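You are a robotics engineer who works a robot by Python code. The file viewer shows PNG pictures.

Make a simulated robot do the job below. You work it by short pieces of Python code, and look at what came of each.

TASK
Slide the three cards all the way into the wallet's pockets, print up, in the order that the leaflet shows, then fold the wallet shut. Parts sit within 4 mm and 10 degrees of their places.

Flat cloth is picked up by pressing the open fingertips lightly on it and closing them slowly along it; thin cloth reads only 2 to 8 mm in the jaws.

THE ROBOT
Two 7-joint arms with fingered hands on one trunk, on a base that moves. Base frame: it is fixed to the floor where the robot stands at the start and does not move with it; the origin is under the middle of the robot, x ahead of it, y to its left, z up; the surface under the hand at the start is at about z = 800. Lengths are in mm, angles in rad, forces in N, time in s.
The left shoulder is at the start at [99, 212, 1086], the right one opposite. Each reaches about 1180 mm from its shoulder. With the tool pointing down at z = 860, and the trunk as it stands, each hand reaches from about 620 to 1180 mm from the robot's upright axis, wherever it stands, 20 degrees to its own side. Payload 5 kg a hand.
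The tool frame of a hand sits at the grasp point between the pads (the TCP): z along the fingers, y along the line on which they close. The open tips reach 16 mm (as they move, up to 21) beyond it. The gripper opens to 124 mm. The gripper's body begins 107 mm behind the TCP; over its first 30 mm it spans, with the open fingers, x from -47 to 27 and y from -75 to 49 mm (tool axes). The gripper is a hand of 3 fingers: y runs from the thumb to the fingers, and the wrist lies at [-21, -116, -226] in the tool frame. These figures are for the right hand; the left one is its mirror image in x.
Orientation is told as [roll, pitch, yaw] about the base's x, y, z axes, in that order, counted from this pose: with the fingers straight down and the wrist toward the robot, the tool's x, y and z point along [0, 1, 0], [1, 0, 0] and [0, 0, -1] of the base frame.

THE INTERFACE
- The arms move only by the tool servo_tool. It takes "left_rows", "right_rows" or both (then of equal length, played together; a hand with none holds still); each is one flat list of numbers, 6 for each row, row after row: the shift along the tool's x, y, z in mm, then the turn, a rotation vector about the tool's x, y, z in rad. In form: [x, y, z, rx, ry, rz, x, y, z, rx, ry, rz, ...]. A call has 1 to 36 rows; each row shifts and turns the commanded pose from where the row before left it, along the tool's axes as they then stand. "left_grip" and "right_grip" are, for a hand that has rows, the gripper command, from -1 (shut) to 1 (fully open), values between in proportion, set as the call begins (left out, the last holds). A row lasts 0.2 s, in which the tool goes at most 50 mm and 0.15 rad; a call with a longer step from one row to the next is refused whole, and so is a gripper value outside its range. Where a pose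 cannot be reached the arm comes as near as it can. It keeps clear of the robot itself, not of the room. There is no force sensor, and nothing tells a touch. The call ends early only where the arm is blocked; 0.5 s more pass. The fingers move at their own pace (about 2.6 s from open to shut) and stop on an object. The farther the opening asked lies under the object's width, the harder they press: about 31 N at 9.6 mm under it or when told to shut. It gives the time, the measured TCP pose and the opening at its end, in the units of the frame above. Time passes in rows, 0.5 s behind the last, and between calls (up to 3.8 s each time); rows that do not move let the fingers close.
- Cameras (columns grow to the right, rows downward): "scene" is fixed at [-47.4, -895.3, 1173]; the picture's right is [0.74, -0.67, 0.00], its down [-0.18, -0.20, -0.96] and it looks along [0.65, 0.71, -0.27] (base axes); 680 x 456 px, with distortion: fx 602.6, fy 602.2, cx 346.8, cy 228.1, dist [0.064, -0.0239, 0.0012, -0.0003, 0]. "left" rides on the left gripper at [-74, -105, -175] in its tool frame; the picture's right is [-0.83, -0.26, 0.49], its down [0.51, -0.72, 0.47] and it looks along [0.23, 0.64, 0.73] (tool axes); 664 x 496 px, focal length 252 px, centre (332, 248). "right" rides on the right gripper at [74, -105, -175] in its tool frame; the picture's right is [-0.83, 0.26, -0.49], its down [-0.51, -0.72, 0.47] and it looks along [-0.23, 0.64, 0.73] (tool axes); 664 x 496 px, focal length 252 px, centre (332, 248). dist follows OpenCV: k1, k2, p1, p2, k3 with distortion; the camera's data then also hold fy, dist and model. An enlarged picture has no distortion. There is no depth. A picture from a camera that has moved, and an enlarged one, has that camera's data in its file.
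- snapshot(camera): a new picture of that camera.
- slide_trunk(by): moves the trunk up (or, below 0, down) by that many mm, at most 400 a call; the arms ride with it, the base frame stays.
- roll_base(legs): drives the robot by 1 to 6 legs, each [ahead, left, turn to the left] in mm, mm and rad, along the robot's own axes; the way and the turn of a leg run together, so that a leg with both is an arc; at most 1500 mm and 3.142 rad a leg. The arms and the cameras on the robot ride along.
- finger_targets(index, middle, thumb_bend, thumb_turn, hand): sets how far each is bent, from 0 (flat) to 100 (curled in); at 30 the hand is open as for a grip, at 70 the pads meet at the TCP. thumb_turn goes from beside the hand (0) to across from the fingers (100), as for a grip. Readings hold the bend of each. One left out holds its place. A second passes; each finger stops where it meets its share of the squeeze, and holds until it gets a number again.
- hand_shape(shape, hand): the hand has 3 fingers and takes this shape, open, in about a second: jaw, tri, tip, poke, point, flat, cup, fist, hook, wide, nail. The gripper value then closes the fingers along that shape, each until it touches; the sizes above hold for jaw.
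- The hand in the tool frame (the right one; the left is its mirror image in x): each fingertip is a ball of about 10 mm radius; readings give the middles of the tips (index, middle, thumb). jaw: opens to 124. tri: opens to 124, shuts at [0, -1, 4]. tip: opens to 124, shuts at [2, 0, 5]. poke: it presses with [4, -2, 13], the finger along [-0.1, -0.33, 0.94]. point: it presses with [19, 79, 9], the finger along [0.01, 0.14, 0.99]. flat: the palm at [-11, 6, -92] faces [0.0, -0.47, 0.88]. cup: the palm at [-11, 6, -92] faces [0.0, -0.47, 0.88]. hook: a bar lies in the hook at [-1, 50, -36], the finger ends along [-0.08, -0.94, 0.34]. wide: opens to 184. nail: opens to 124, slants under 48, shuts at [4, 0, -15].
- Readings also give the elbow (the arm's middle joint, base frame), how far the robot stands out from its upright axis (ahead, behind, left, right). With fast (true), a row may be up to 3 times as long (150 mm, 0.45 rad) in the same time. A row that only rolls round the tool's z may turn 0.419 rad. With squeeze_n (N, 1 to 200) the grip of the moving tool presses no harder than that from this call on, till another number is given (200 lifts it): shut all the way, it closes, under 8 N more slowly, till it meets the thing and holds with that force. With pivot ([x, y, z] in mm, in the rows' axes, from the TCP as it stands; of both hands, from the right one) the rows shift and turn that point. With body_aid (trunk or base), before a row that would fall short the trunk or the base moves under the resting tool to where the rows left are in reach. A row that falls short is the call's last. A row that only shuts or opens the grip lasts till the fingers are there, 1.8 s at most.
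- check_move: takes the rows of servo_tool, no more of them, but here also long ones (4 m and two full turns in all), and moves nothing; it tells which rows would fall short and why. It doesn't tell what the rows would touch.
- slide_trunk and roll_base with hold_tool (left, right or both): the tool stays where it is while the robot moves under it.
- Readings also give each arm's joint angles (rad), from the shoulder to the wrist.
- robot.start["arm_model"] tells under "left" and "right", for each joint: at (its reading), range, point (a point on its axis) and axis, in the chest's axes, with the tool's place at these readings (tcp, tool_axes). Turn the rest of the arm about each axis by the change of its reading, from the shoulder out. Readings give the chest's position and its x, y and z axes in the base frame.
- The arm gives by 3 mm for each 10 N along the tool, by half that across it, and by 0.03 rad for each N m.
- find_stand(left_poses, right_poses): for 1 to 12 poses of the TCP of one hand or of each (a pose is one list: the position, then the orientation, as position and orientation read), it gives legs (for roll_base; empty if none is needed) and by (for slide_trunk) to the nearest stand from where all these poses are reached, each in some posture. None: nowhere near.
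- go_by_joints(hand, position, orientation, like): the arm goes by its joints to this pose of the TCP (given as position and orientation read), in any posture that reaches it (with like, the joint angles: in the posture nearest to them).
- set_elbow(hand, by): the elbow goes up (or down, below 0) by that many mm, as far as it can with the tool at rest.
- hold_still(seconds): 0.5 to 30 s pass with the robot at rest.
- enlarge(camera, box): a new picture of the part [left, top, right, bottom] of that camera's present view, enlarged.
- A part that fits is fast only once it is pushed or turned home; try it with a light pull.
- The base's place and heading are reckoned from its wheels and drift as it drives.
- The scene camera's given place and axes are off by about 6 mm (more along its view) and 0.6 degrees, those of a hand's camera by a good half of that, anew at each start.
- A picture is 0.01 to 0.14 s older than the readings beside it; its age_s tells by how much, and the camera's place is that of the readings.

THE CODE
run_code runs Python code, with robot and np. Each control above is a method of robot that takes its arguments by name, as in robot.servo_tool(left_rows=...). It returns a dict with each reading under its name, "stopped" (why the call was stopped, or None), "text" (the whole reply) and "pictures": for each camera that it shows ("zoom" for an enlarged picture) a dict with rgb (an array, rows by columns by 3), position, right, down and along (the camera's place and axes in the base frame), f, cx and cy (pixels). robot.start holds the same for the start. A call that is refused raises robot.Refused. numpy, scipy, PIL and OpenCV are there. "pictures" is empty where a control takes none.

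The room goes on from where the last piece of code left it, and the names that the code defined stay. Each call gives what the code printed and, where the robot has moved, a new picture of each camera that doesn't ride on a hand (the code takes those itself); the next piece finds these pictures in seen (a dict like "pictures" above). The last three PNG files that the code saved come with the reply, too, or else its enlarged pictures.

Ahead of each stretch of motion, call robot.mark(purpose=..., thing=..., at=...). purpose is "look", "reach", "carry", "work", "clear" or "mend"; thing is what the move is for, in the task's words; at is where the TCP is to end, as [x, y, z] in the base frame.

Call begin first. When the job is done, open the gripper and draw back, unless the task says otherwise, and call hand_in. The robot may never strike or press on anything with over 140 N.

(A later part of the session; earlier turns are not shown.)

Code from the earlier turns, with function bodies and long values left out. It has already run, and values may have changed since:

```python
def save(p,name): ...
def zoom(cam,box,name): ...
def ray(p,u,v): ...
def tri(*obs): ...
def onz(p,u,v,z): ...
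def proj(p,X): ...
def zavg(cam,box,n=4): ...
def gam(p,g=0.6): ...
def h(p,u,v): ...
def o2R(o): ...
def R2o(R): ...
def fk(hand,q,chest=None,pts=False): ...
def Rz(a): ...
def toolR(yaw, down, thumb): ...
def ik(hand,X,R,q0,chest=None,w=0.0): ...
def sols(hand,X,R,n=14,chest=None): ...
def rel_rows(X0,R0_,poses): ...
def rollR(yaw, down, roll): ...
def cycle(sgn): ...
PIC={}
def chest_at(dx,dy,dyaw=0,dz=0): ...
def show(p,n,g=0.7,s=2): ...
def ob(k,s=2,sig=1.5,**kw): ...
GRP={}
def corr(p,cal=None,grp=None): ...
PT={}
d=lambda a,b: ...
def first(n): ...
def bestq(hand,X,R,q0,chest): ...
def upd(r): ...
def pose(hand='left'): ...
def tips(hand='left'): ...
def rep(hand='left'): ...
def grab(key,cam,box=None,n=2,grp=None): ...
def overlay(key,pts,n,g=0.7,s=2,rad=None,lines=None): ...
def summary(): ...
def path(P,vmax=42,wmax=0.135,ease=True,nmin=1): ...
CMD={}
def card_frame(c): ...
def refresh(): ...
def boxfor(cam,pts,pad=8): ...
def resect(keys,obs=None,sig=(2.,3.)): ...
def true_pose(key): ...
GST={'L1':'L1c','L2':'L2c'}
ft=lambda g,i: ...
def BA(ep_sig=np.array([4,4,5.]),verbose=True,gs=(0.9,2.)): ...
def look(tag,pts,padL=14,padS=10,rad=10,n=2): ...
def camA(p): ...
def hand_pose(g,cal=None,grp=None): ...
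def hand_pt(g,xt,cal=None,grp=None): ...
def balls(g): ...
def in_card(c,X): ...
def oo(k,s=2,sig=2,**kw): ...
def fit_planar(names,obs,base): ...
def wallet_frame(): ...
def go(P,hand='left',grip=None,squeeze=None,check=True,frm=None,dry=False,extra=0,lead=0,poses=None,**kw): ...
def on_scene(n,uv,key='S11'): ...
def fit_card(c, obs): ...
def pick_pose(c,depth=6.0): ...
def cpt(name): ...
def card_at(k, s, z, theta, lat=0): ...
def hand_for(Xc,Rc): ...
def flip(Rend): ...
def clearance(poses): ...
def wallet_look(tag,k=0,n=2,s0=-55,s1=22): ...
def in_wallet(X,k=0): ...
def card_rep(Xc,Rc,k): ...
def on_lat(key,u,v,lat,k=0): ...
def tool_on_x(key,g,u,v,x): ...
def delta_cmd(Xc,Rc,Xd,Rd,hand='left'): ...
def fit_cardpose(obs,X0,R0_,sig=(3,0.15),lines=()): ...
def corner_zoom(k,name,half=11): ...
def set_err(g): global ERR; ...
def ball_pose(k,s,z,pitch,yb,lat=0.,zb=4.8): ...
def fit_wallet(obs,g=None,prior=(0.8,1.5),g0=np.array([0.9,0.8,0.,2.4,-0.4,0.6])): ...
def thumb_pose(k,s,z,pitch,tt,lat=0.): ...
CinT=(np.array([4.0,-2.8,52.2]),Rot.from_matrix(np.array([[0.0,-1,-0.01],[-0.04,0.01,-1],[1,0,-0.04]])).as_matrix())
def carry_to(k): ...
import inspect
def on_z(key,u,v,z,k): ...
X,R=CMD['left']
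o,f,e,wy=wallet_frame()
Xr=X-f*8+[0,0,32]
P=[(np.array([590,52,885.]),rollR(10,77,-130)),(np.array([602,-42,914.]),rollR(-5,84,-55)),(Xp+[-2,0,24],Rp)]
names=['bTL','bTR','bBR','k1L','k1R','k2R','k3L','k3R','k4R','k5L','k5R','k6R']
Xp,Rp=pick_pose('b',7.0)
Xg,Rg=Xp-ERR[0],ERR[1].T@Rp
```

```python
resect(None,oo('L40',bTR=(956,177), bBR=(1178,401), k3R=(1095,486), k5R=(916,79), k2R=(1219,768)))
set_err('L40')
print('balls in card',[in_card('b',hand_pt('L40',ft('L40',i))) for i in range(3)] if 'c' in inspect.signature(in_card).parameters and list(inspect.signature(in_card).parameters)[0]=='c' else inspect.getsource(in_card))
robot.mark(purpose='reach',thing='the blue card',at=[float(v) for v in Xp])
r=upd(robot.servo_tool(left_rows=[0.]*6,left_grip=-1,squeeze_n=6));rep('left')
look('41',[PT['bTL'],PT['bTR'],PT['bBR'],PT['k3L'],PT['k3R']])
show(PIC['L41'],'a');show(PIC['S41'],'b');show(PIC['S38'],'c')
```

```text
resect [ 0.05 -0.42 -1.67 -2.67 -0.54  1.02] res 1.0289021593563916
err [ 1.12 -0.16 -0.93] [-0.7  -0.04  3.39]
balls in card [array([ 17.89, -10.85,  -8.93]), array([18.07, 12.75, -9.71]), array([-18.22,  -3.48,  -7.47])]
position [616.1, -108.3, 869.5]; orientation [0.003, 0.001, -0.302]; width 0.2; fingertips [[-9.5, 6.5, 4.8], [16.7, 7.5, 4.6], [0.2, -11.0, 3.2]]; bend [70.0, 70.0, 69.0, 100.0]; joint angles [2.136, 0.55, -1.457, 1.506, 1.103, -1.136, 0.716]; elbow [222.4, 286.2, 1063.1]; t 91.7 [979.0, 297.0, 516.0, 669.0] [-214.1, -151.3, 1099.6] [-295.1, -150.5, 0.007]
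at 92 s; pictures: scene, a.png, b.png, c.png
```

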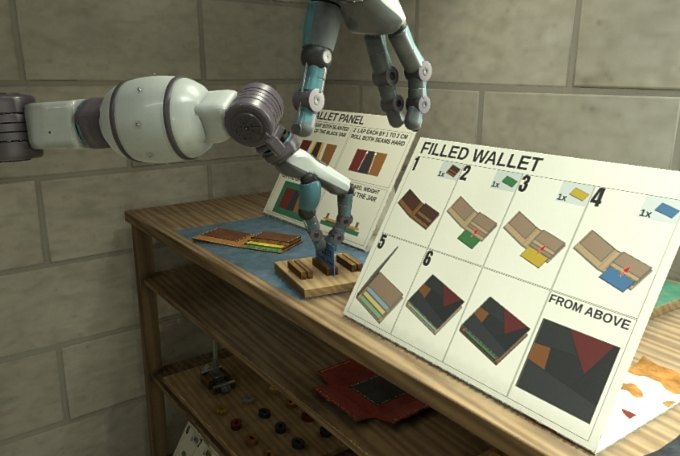

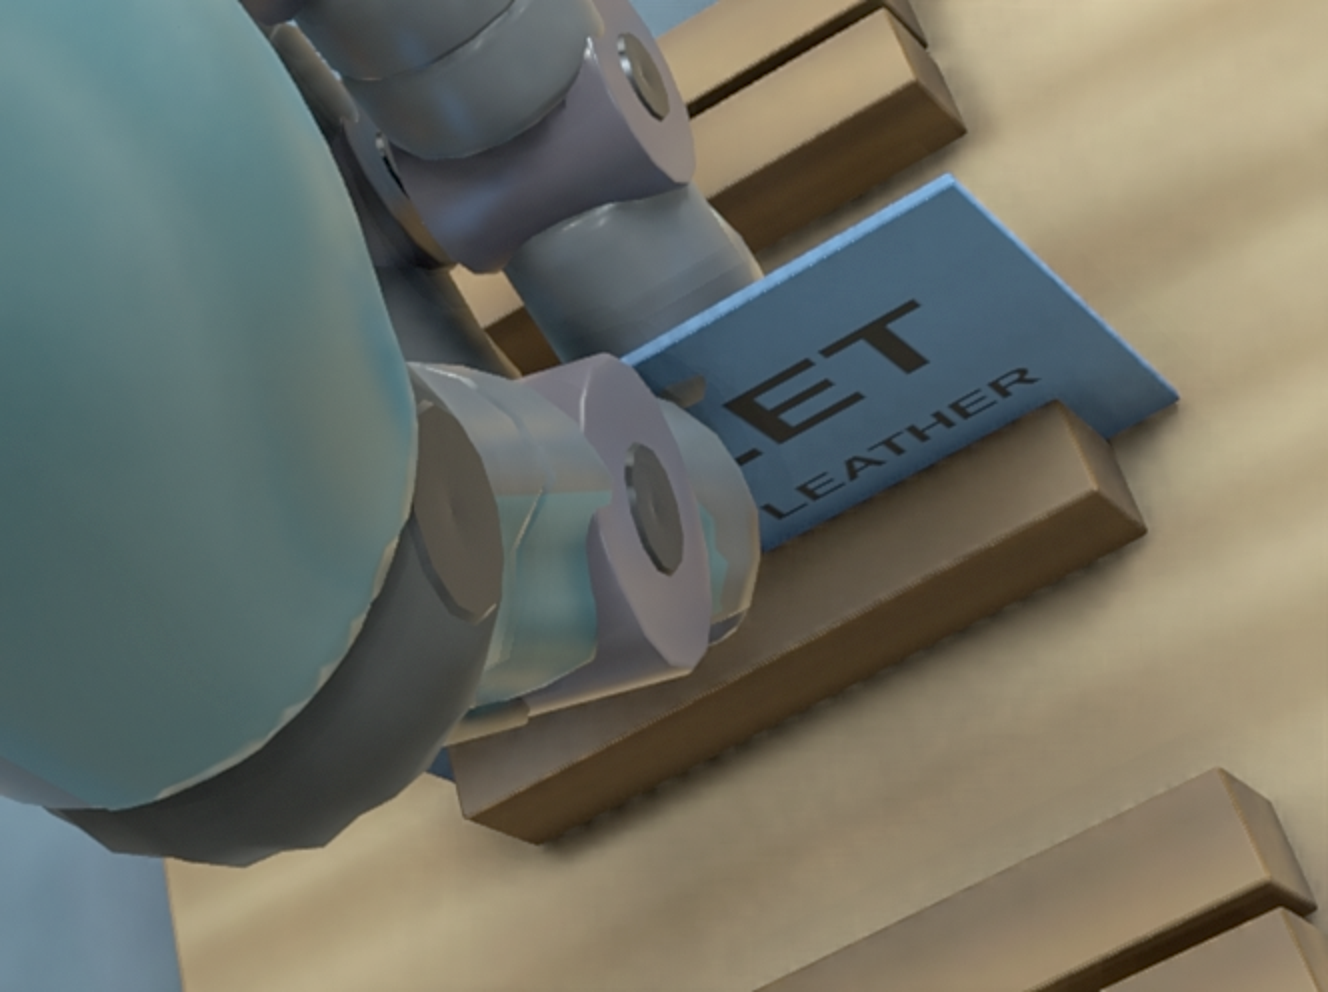

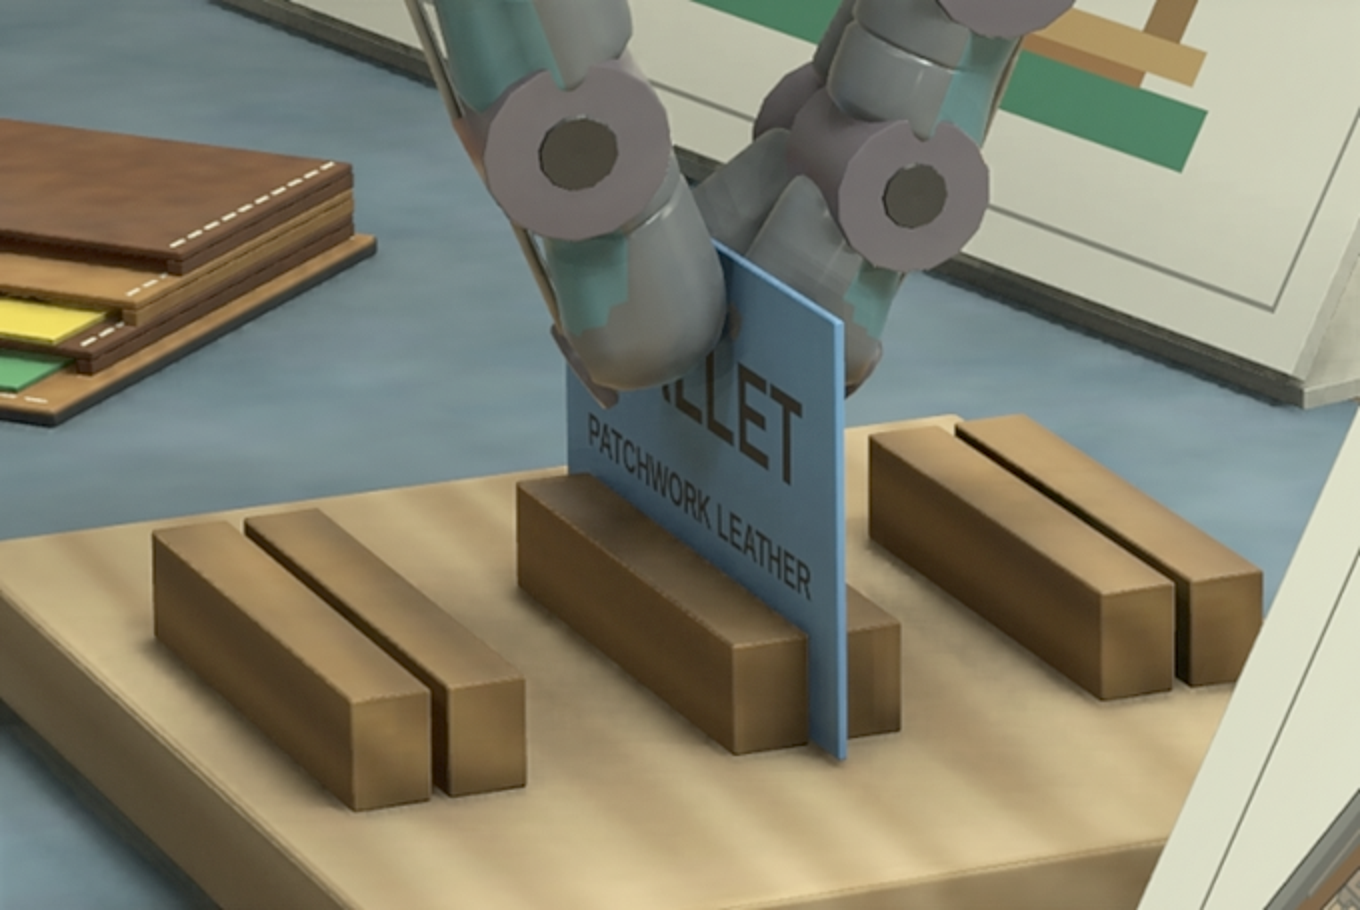

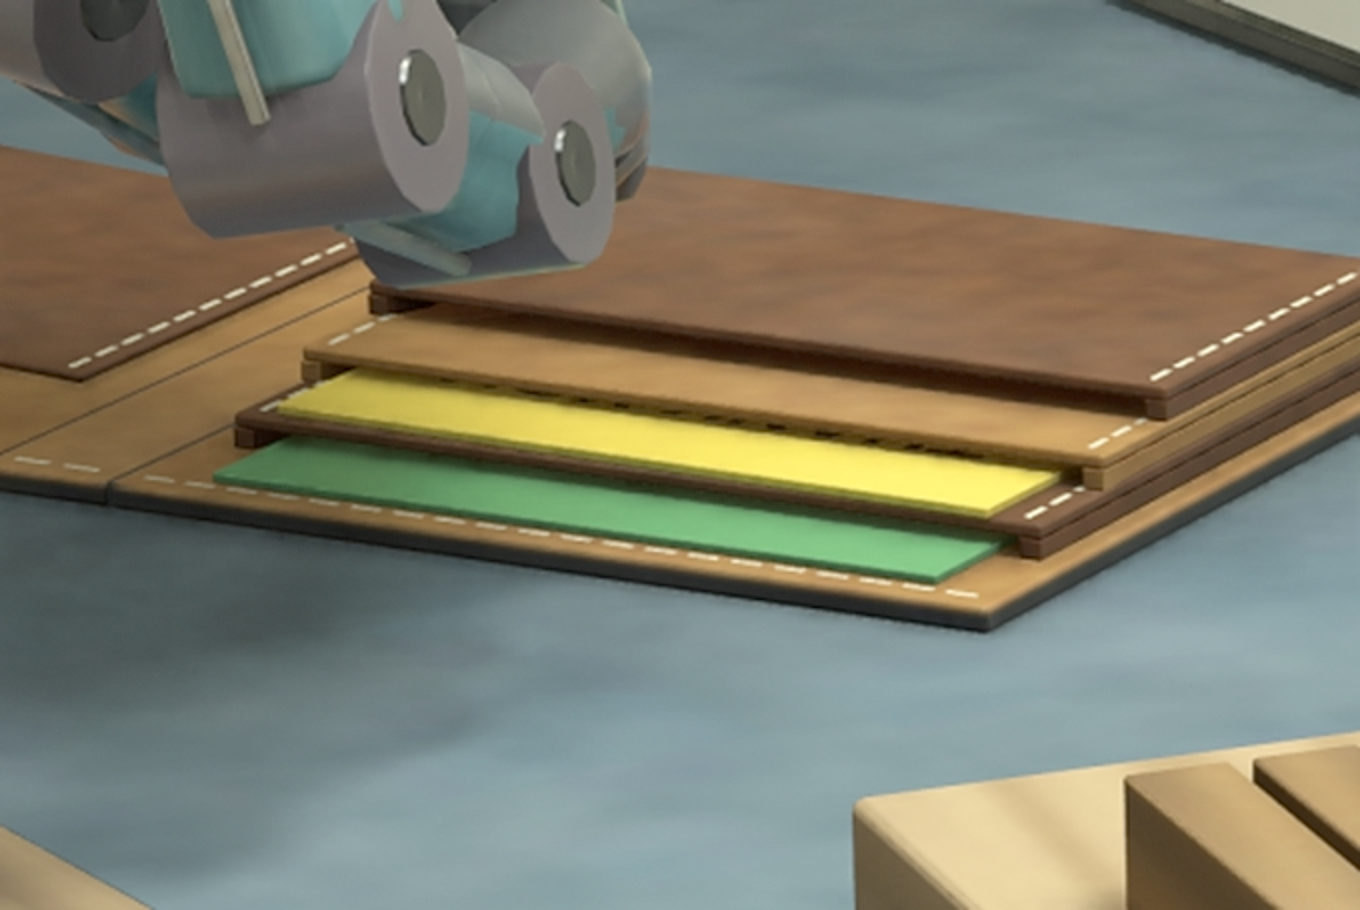

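```python
obs=oo('L38',l_nL=(936,234), m_nL=(996,350), m_nR=(238,719),t_nL=(1061,474), t_nR=(271,846), b_nL=(904,84), s_nL=(1035,15), cp_nR=(1234,225),l_nR=(210,598))+oo('S38',l_nR=(1037,532), b_nR=(987,614), t_nR=(1163,395), m_nR=(1100,465),b_nL=(106,487),l_nL=(235,418),m_nL=(303,351),t_nL=(370,288))
fit_wallet(obs,'L38');print(wallet_frame())
carry_to(2)
wallet_look('42',k=2)
show(PIC['L42'],'a');show(PIC['S42'],'b')
```

```text
wallet shift [15.17  6.    6.01] cam [-0.41 -0.07 -1.05  2.88  1.24 -0.24] res 2.405608038451021
(array([638.58, 123.69, 806.07]), array([0.91, 0.41, 0.  ]), array([-0.41,  0.91,  0.  ]), np.float64(23.94806653597259))
[(822, -143), (831, -143), (847, -142), (873, -134), (877, -120), (879, -102), (880, -82), (881, -62), (880, -42), (879, -24), (876, -6), (873, 12), (868, 29), (863, 37), (859, 42), (854, 47), (851, 52), (849, 58), (848, 65), (847, 71), (844, 78), (839, 84), (832, 89), (817, 92)]
24 rows; err [ 0.7  -1.82 -0.86] rot mrad [-2.05  2.19  5.54]
position [623.2, 120.0, 856.7]; orientation [-0.005, 0.62, -2.732]; width 0.2; fingertips [[-9.5, 6.5, 4.8], [16.3, 7.5, 5.0], [0.2, -9.6, 3.3]]; bend [70.0, 70.0, 70.0, 100.0]; joint angles [2.189, 0.599, -1.491, 1.204, 1.553, -1.651, -2.131]; elbow [213.4, 302.2, 1080.4]; t 97.2 [953.0, 297.0, 535.0, 669.0] [-214.3, -150.8, 1097.5] [-295.2, -150.5, 0.007]
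at 97 s; pictures: scene, a.png, b.png
```

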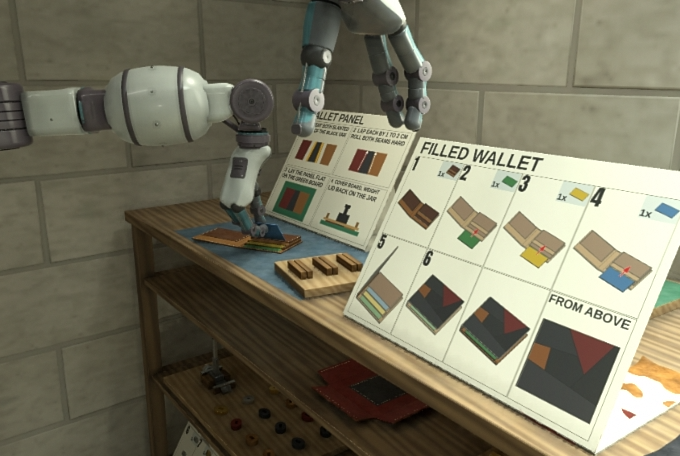

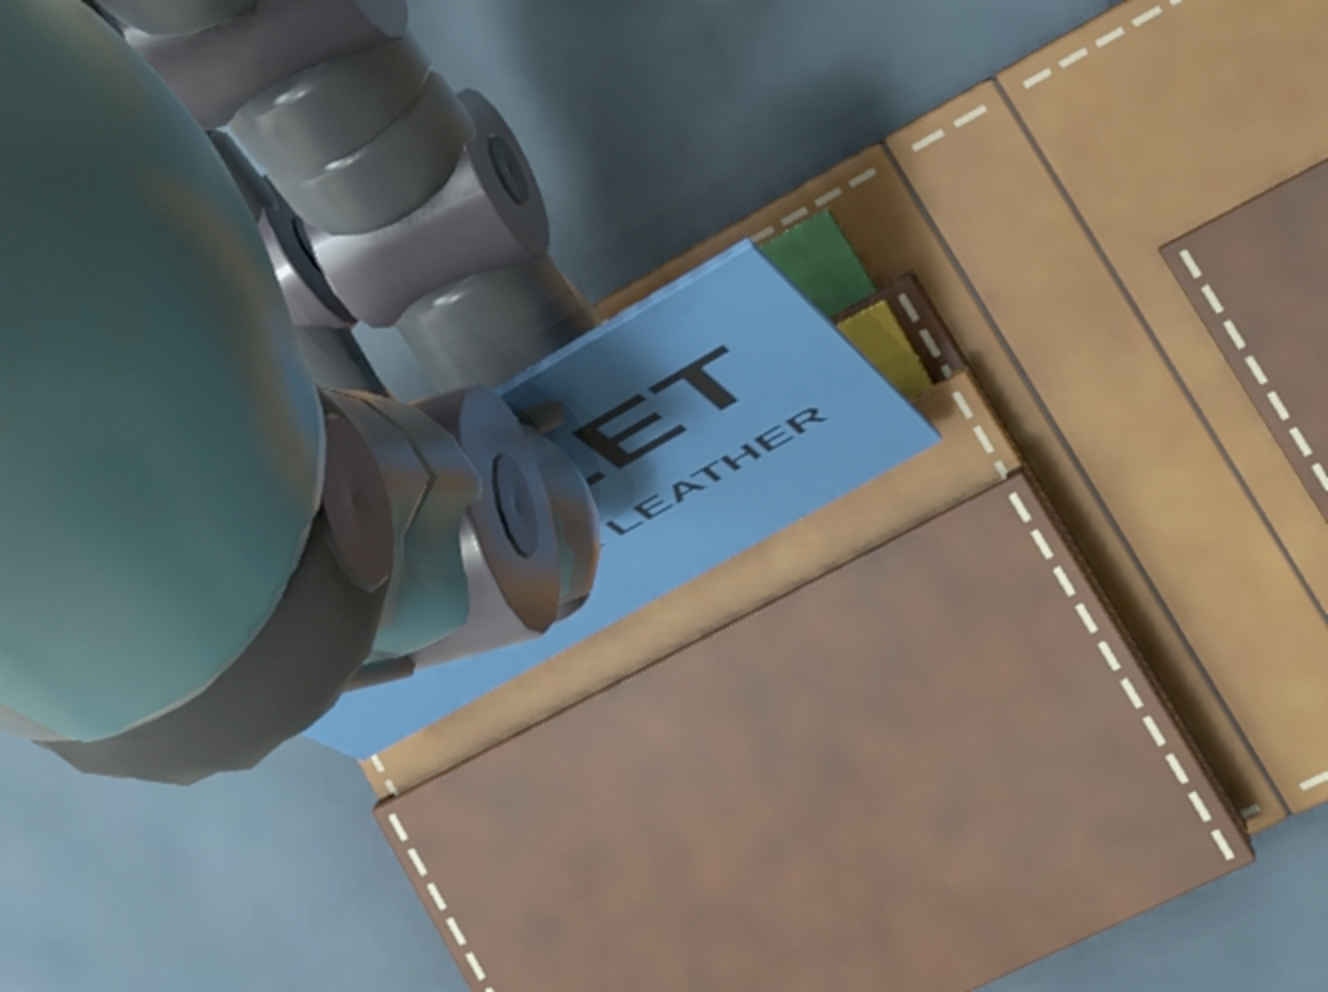

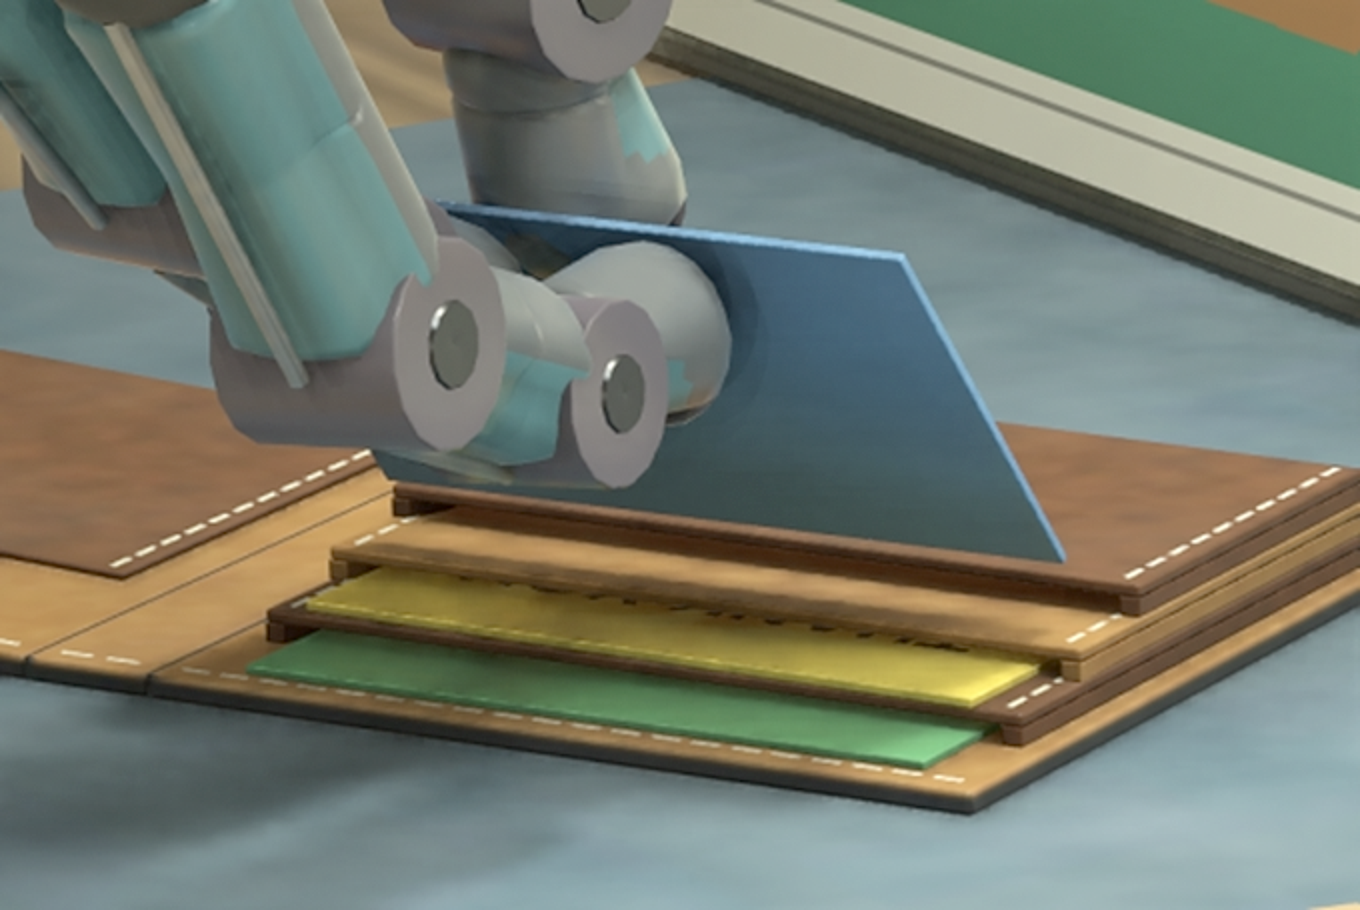

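```python
obs=oo('L42',l_nL=(912,271), m_nL=(966,369), t_nL=(1024,467), t_nR=(374,807), t_fL=(1254,858), b_nL=(882,142), s_nL=(993,77), cp_nR=(1158,248))+oo('S42',l_nR=(1020,719), b_nR=(972,798), t_nR=(1138,589), m_nR=(1078,655),b_nL=(147,680),l_nL=(267,612),m_nL=(331,549),t_nL=(394,488))
fit_wallet(obs,'L42');print(wallet_frame())
Xh,Rh=hand_pose('L42');set_err('L42')
X0=Xh+Rh@CinT[0];R0=Rh@CinT[1];card_rep(X0,R0,2)
cob=oo('L42',TRm=(749,240), BRp=(941,436), BLp=(364,760))+oo('S42',TLm=(902,258), BLm=(1064,560),BRk=(386,479))
Xc,Rc=fit_cardpose(cob,X0,R0,lines=[('S42','TLp','TRp',440,201)])
card_rep(Xc,Rc,2)
Ct=(Rh.T@(Xc-Xh),Rh.T@Rc);print(Ct)
print('balls',in_wallet(np.array([hand_pt('L42',ft('L42',i)) for i in range(3)]),2))
```

```text
wallet shift [15.59  6.56  5.95] cam [-0.25  0.91 -0.09  2.73  0.89  0.52] res 2.3339068770586096
(array([638.99, 124.25, 806.07]), array([0.91, 0.4 , 0.  ]), array([-0.4 ,  0.91,  0.  ]), np.float64(23.88602879667326))
err [ 2.38 -0.79  0.32] [-1.09  2.44  5.49]
corners (s,lat,z): lead left [[-8.05 41.48  6.69]] lead right [[ -7.75 -43.82   6.76]] trail [[-41.04  41.4   49.18]] [[-40.74 -43.9   49.26]] theta 52.176352544674735
card fit res [-0.21 -0.62  0.36  0.47  0.44 -0.8   0.18 -0.11  0.44 -0.09  0.32  0.39 -0.53]
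corners (s,lat,z): lead left [[-9.66 42.14  8.03]] lead right [[ -7.97 -43.14   8.22]] trail [[-43.21  41.57  50.09]] [[-41.52 -43.71  50.28]] theta 51.41949056636697
(array([ 3.32, -2.86, 50.52]), array([[-0.01, -1.  , -0.02],
       [-0.05,  0.02, -1.  ],
       [ 1.  , -0.01, -0.05]]))
balls [[-42.46  12.32  40.34]
 [-43.27 -13.47  39.47]
 [-30.27   2.51  50.87]]
at 97 s; pictures: none, as the robot has not moved
```

```python
Xm,Rm=delta_cmd(Xc,Rc,*card_at(2,-5.0,4.0,51.5))
Xd,Rd=delta_cmd(Xc,Rc,*card_at(2,-3.2,1.6,51.5))
robot.mark(purpose='carry',thing='the blue card',at=[float(v) for v in Xd])
go(None,poses=[(Xm,Rm),(Xd,Rd)])
wallet_look('43',k=2)
show(PIC['L43'],'a');show(PIC['S43'],'b')
```

```text
2 rows; err [ 1.75 -1.13 -0.29] rot mrad [-2.75  0.34 -2.03]
position [629.1, 124.0, 850.8]; orientation [-0.006, 0.62, -2.76]; width 0.2; fingertips [[-9.5, 6.5, 4.8], [16.3, 7.5, 5.0], [0.2, -9.6, 3.3]]; bend [70.0, 70.0, 70.0, 100.0]; joint angles [2.18, 0.595, -1.491, 1.185, 1.546, -1.644, -2.175]; elbow [214.6, 302.3, 1080.4]; t 97.9 [957.0, 297.0, 533.0, 669.0] [-214.2, -150.6, 1097.5] [-295.1, -150.5, 0.007]
at 98 s; pictures: scene, a.png, b.png
```

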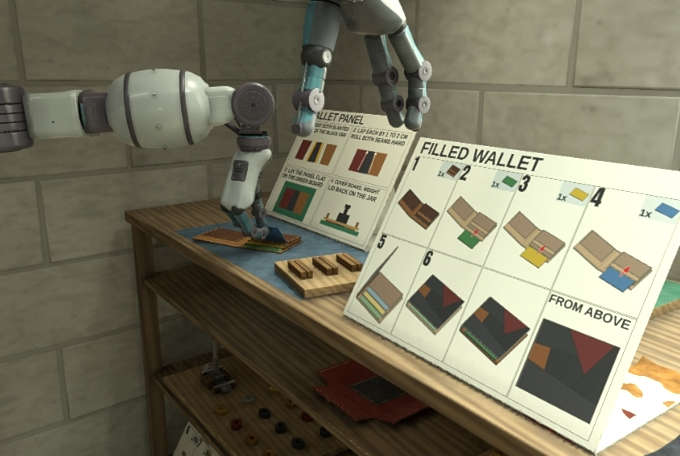

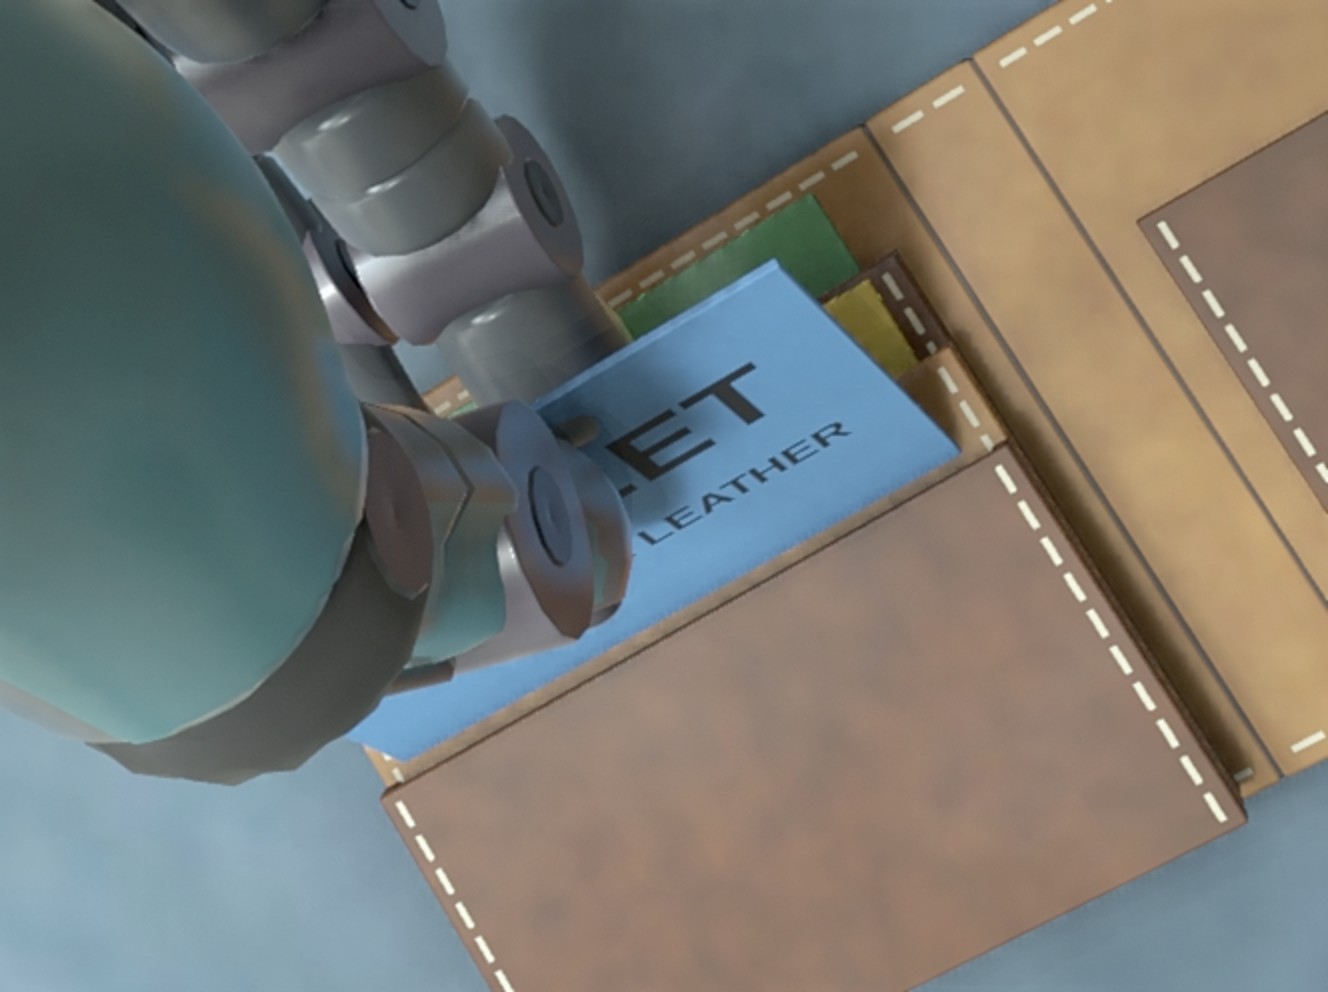

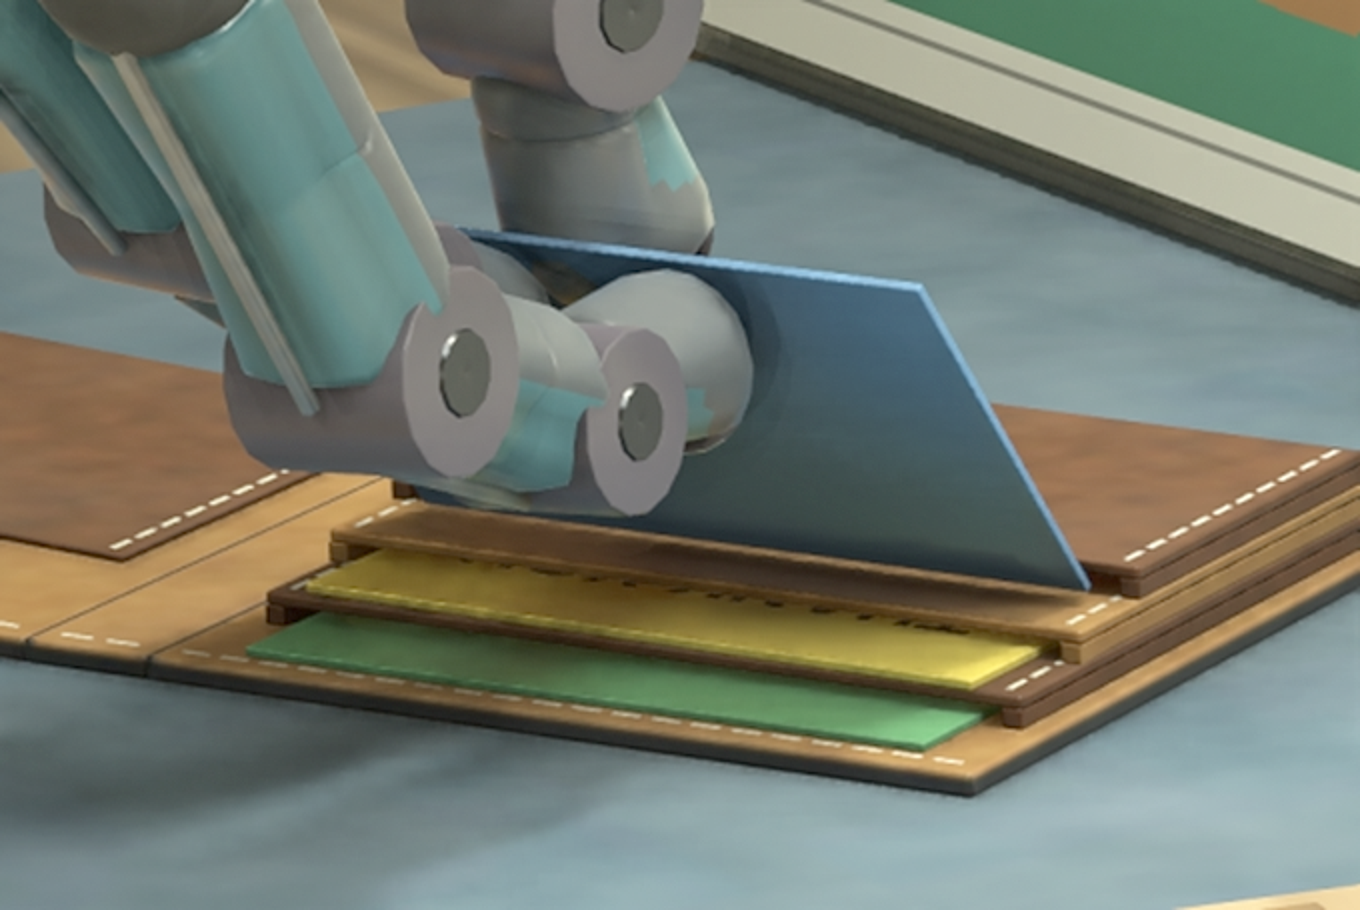

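```python
obs=oo('L43',l_nL=(894,250), m_nL=(949,347), t_nL=(1007,443), t_nR=(381,798), t_fL=(1247,820), b_nL=(863,123), s_nL=(971,58), cp_nR=(1136,220))+oo('S43',l_nR=(1020,701), b_nR=(972,780), t_nR=(1138,571), m_nR=(1078,637),b_nL=(147,662),l_nL=(267,594),m_nL=(331,531))
fit_wallet(obs,'L43');print(wallet_frame())
Xh,Rh=hand_pose('L43');set_err('L43')
X0=Xh+Rh@Ct[0];R0=Rh@Ct[1];card_rep(X0,R0,2)
cob=oo('L43',TRm=(774,261), BRp=(960,451), BLp=(402,761))+oo('S43',TLm=(917,288), BLm=(1088,587))
Xc,Rc=fit_cardpose(cob,X0,R0,lines=[('S43','TLp','TRp',460,227),('S43','BLk','BRk',700,538),('S43','BLk','BRk',425,501)])
card_rep(Xc,Rc,2)
print('balls',in_wallet(np.array([hand_pt('L43',ft('L43',i)) for i in range(3)]),2))
```

```text
wallet shift [15.63  6.61  5.91] cam [ 0.88  0.85 -0.28  2.64 -0.23  0.59] res 1.5219639518357155
(array([639.04, 124.3 , 806.07]), array([0.91, 0.4 , 0.  ]), array([-0.4 ,  0.91,  0.  ]), np.float64(23.84239092653564))
err [ 2.89 -0.73 -0.33] [-1.21  1.4  -3.24]
corners (s,lat,z): lead left [[-2.4  42.23  0.96]] lead right [[ -3.08 -43.07   1.01]] trail [[-35.93  42.52  43.03]] [[-36.61 -42.77  43.08]] theta 51.448680101905445
card fit res [ 0.21 -0.94  0.02  0.65 -0.07  0.13  0.3   0.09  0.02  0.24 -0.75  0.46  0.03]
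corners (s,lat,z): lead left [[-2.4  42.07  1.58]] lead right [[ -3.35 -43.23   1.83]] trail [[-36.05  42.57  43.56]] [[-37.   -42.73  43.81]] theta 51.283075971176885
balls [[-36.    13.28  33.24]
 [-37.53 -12.48  32.32]
 [-24.09   3.12  43.75]]
at 98 s; pictures: none, as the robot has not moved
```

```python
Xe,Re=delta_cmd(Xc,Rc,*card_at(2,-1.6,0.2,51.3))
robot.mark(purpose='carry',thing='the blue card',at=[float(v) for v in Xe])
go(None,poses=[(Xe,Re)])
wallet_look('44',k=2)
show(PIC['L44'],'a');show(PIC['S44'],'b')
```

```text
1 rows; err [-0.03 -1.71 -0.51] rot mrad [-2.34  2.25  0.76]
position [628.4, 124.0, 849.1]; orientation [-0.011, 0.618, -2.749]; width 0.2; fingertips [[-9.5, 6.5, 4.8], [16.3, 7.5, 5.0], [0.2, -9.6, 3.3]]; bend [70.0, 70.0, 70.0, 100.0]; joint angles [2.18, 0.59, -1.492, 1.176, 1.545, -1.648, -2.162]; elbow [215.0, 299.7, 1077.0]; t 98.6 [959.0, 297.0, 531.0, 669.0] [-214.1, -150.7, 1097.5] [-295.1, -150.5, 0.007]
at 99 s; pictures: scene, a.png, b.png
```

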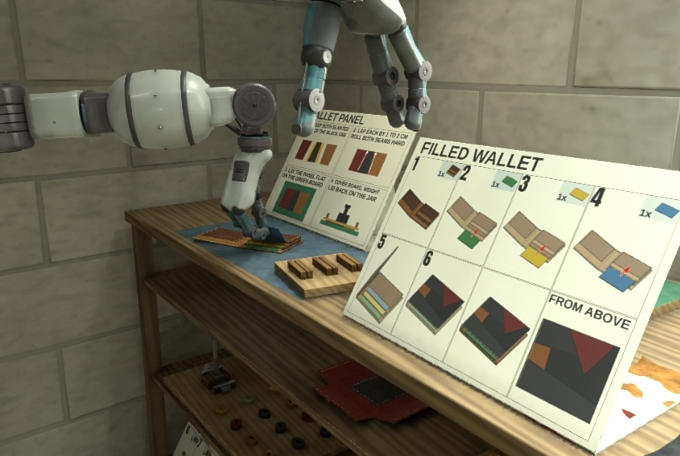

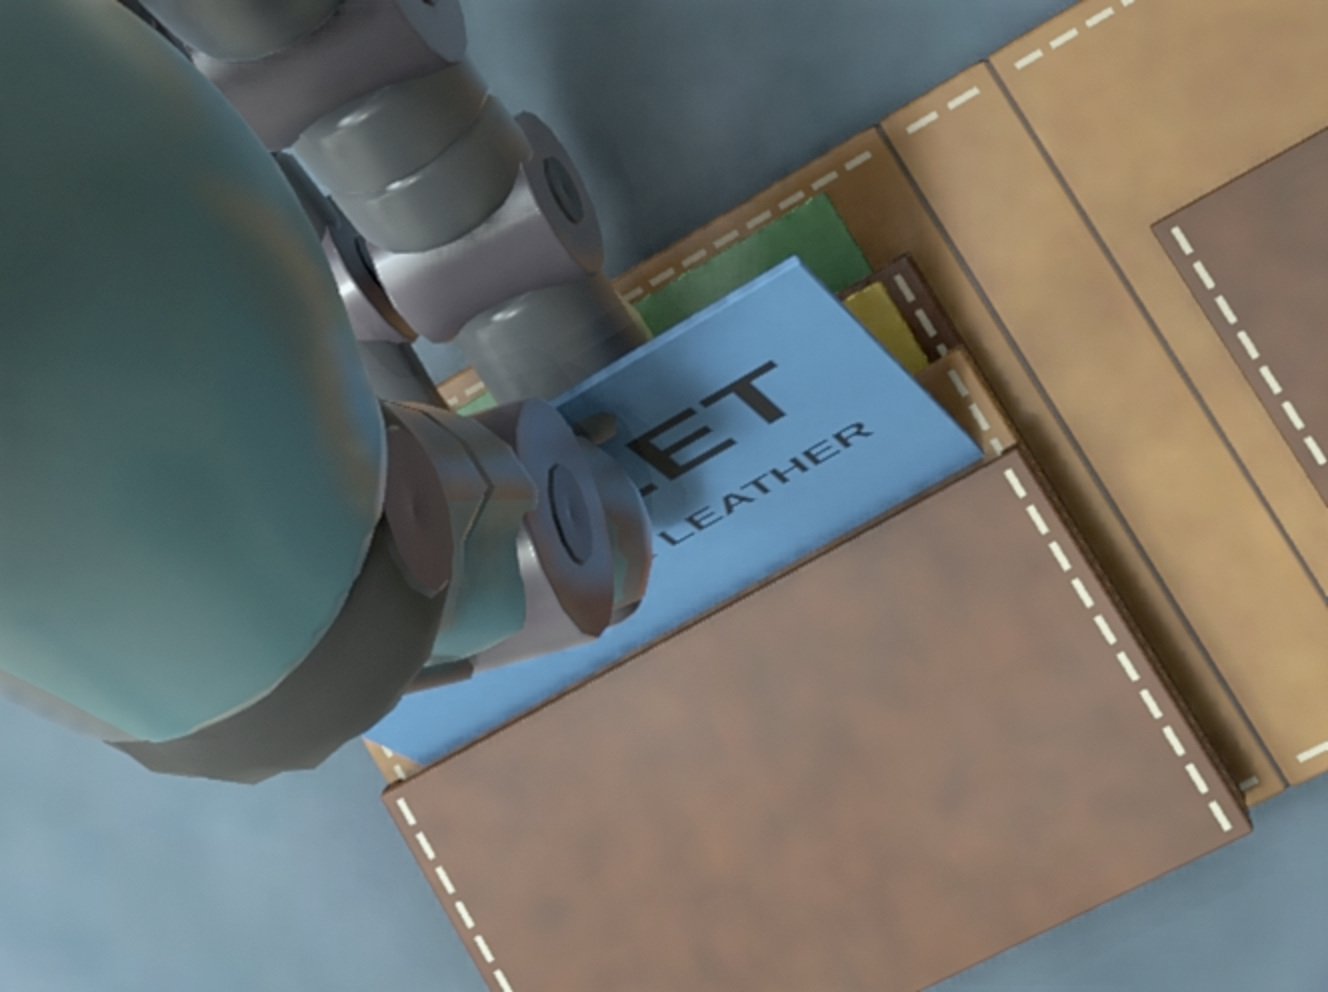

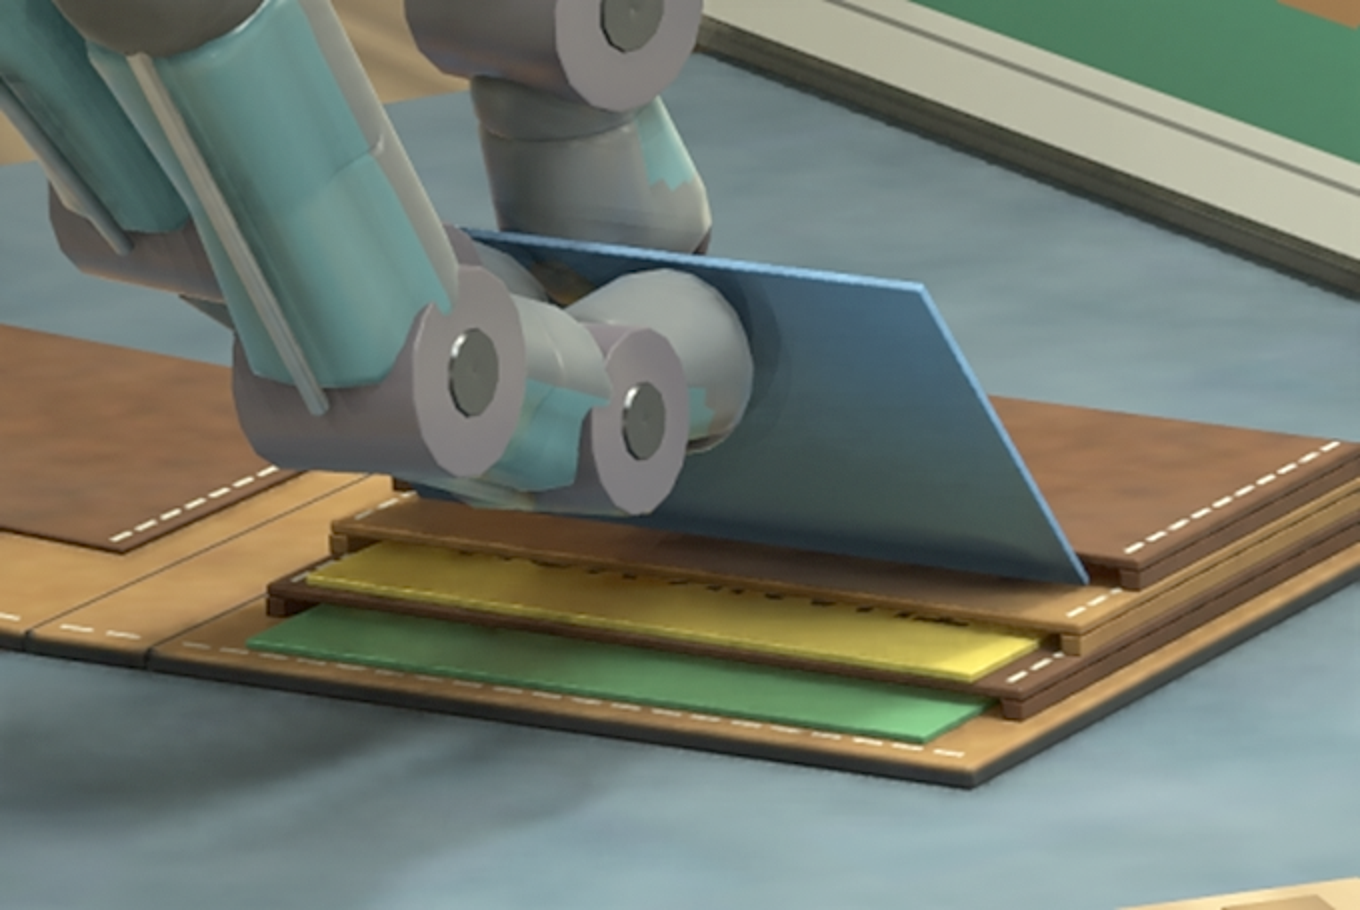

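```python
obs=oo('L44',l_nL=(908,252), m_nL=(961,348), t_nL=(1018,446), t_nR=(382,794), t_fL=(1252,829), b_nL=(877,124), s_nL=(985,61), cp_nR=(1150,225))+oo('S44',l_nR=(1020,693), b_nR=(972,772), t_nR=(1138,563), m_nR=(1078,629),b_nL=(147,654),l_nL=(267,586),m_nL=(331,523))
fit_wallet(obs,'L44');print(wallet_frame())
Xh,Rh=hand_pose('L44');set_err('L44')
X0=Xh+Rh@Ct[0];R0=Rh@Ct[1];card_rep(X0,R0,2)
cob=oo('L44',TRm=(796,258), BRp=(984,455), BLp=(422,764))+oo('S44',TLm=(918,288), BLm=(1086,581))
Xc,Rc=fit_cardpose(cob,X0,R0,lines=[('S44','TLp','TRp',462,227),('S44','BLk','BRk',700,534),('S44','BLk','BRk',425,496)])
card_rep(Xc,Rc,2)
print('balls',in_wallet(np.array([hand_pt('L44',ft('L44',i)) for i in range(3)]),2))
```

```text
wallet shift [15.71  6.73  5.93] cam [ 0.86  0.22  0.27  2.15 -0.25  0.37] res 1.780779357677261
(array([639.11, 124.42, 806.07]), array([0.91, 0.4 , 0.  ]), array([-0.4 ,  0.91,  0.  ]), np.float64(23.867790033905383))
err [ 2.37 -0.09  0.27] [-0.97  3.72  1.29]
corners (s,lat,z): lead left [[-2.19 43.68  0.17]] lead right [[ -1.58 -41.62  -0.14]] trail [[-35.62  43.29  42.32]] [[-35.01 -42.01  42.02]] theta 51.579922356155464
card fit res [ 0.33 -0.68 -0.16  0.33  0.05 -0.08  0.25  0.12  0.2   0.27 -0.5  -0.12  0.14]
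corners (s,lat,z): lead left [[-1.44 43.42  0.86]] lead right [[ -1.35 -41.88   0.86]] trail [[-35.58  43.38  42.44]] [[-35.49 -41.92  42.44]] theta 50.61224449427217
balls [[-35.27  14.09  32.4 ]
 [-36.41 -11.68  31.38]
 [-23.18   4.07  42.84]]
at 99 s; pictures: none, as the robot has not moved
```

```python
Xn,Rn=ball_pose(2,-47.2,28.8,58,19.3,0.4)
robot.mark(purpose='work',thing='the blue card',at=[float(v) for v in Xn])
go([(Xn,Rn)],grip=20/62-1,lead=1,nmin=3)
wallet_look('45',k=2)
show(PIC['L45'],'a');show(PIC['S45'],'b')
```

```text
4 rows; err [-0.66 -1.59  1.17] rot mrad [-1.21  6.36  0.84]
position [627.5, 123.6, 853.9]; orientation [-0.001, 0.556, -2.726]; width 18.4; fingertips [[-9.4, 19.9, 5.2], [16.1, 20.0, 4.3], [-0.2, -20.9, 4.1]]; bend [64.0, 63.0, 64.0, 100.0]; joint angles [2.18, 0.569, -1.475, 1.115, 1.59, -1.688, -2.182]; elbow [224.0, 291.4, 1077.3]; t 100.8 [973.0, 297.0, 522.0, 669.0] [-214.1, -150.8, 1097.5] [-295.2, -150.5, 0.007]
at 101 s; pictures: scene, a.png, b.png
```

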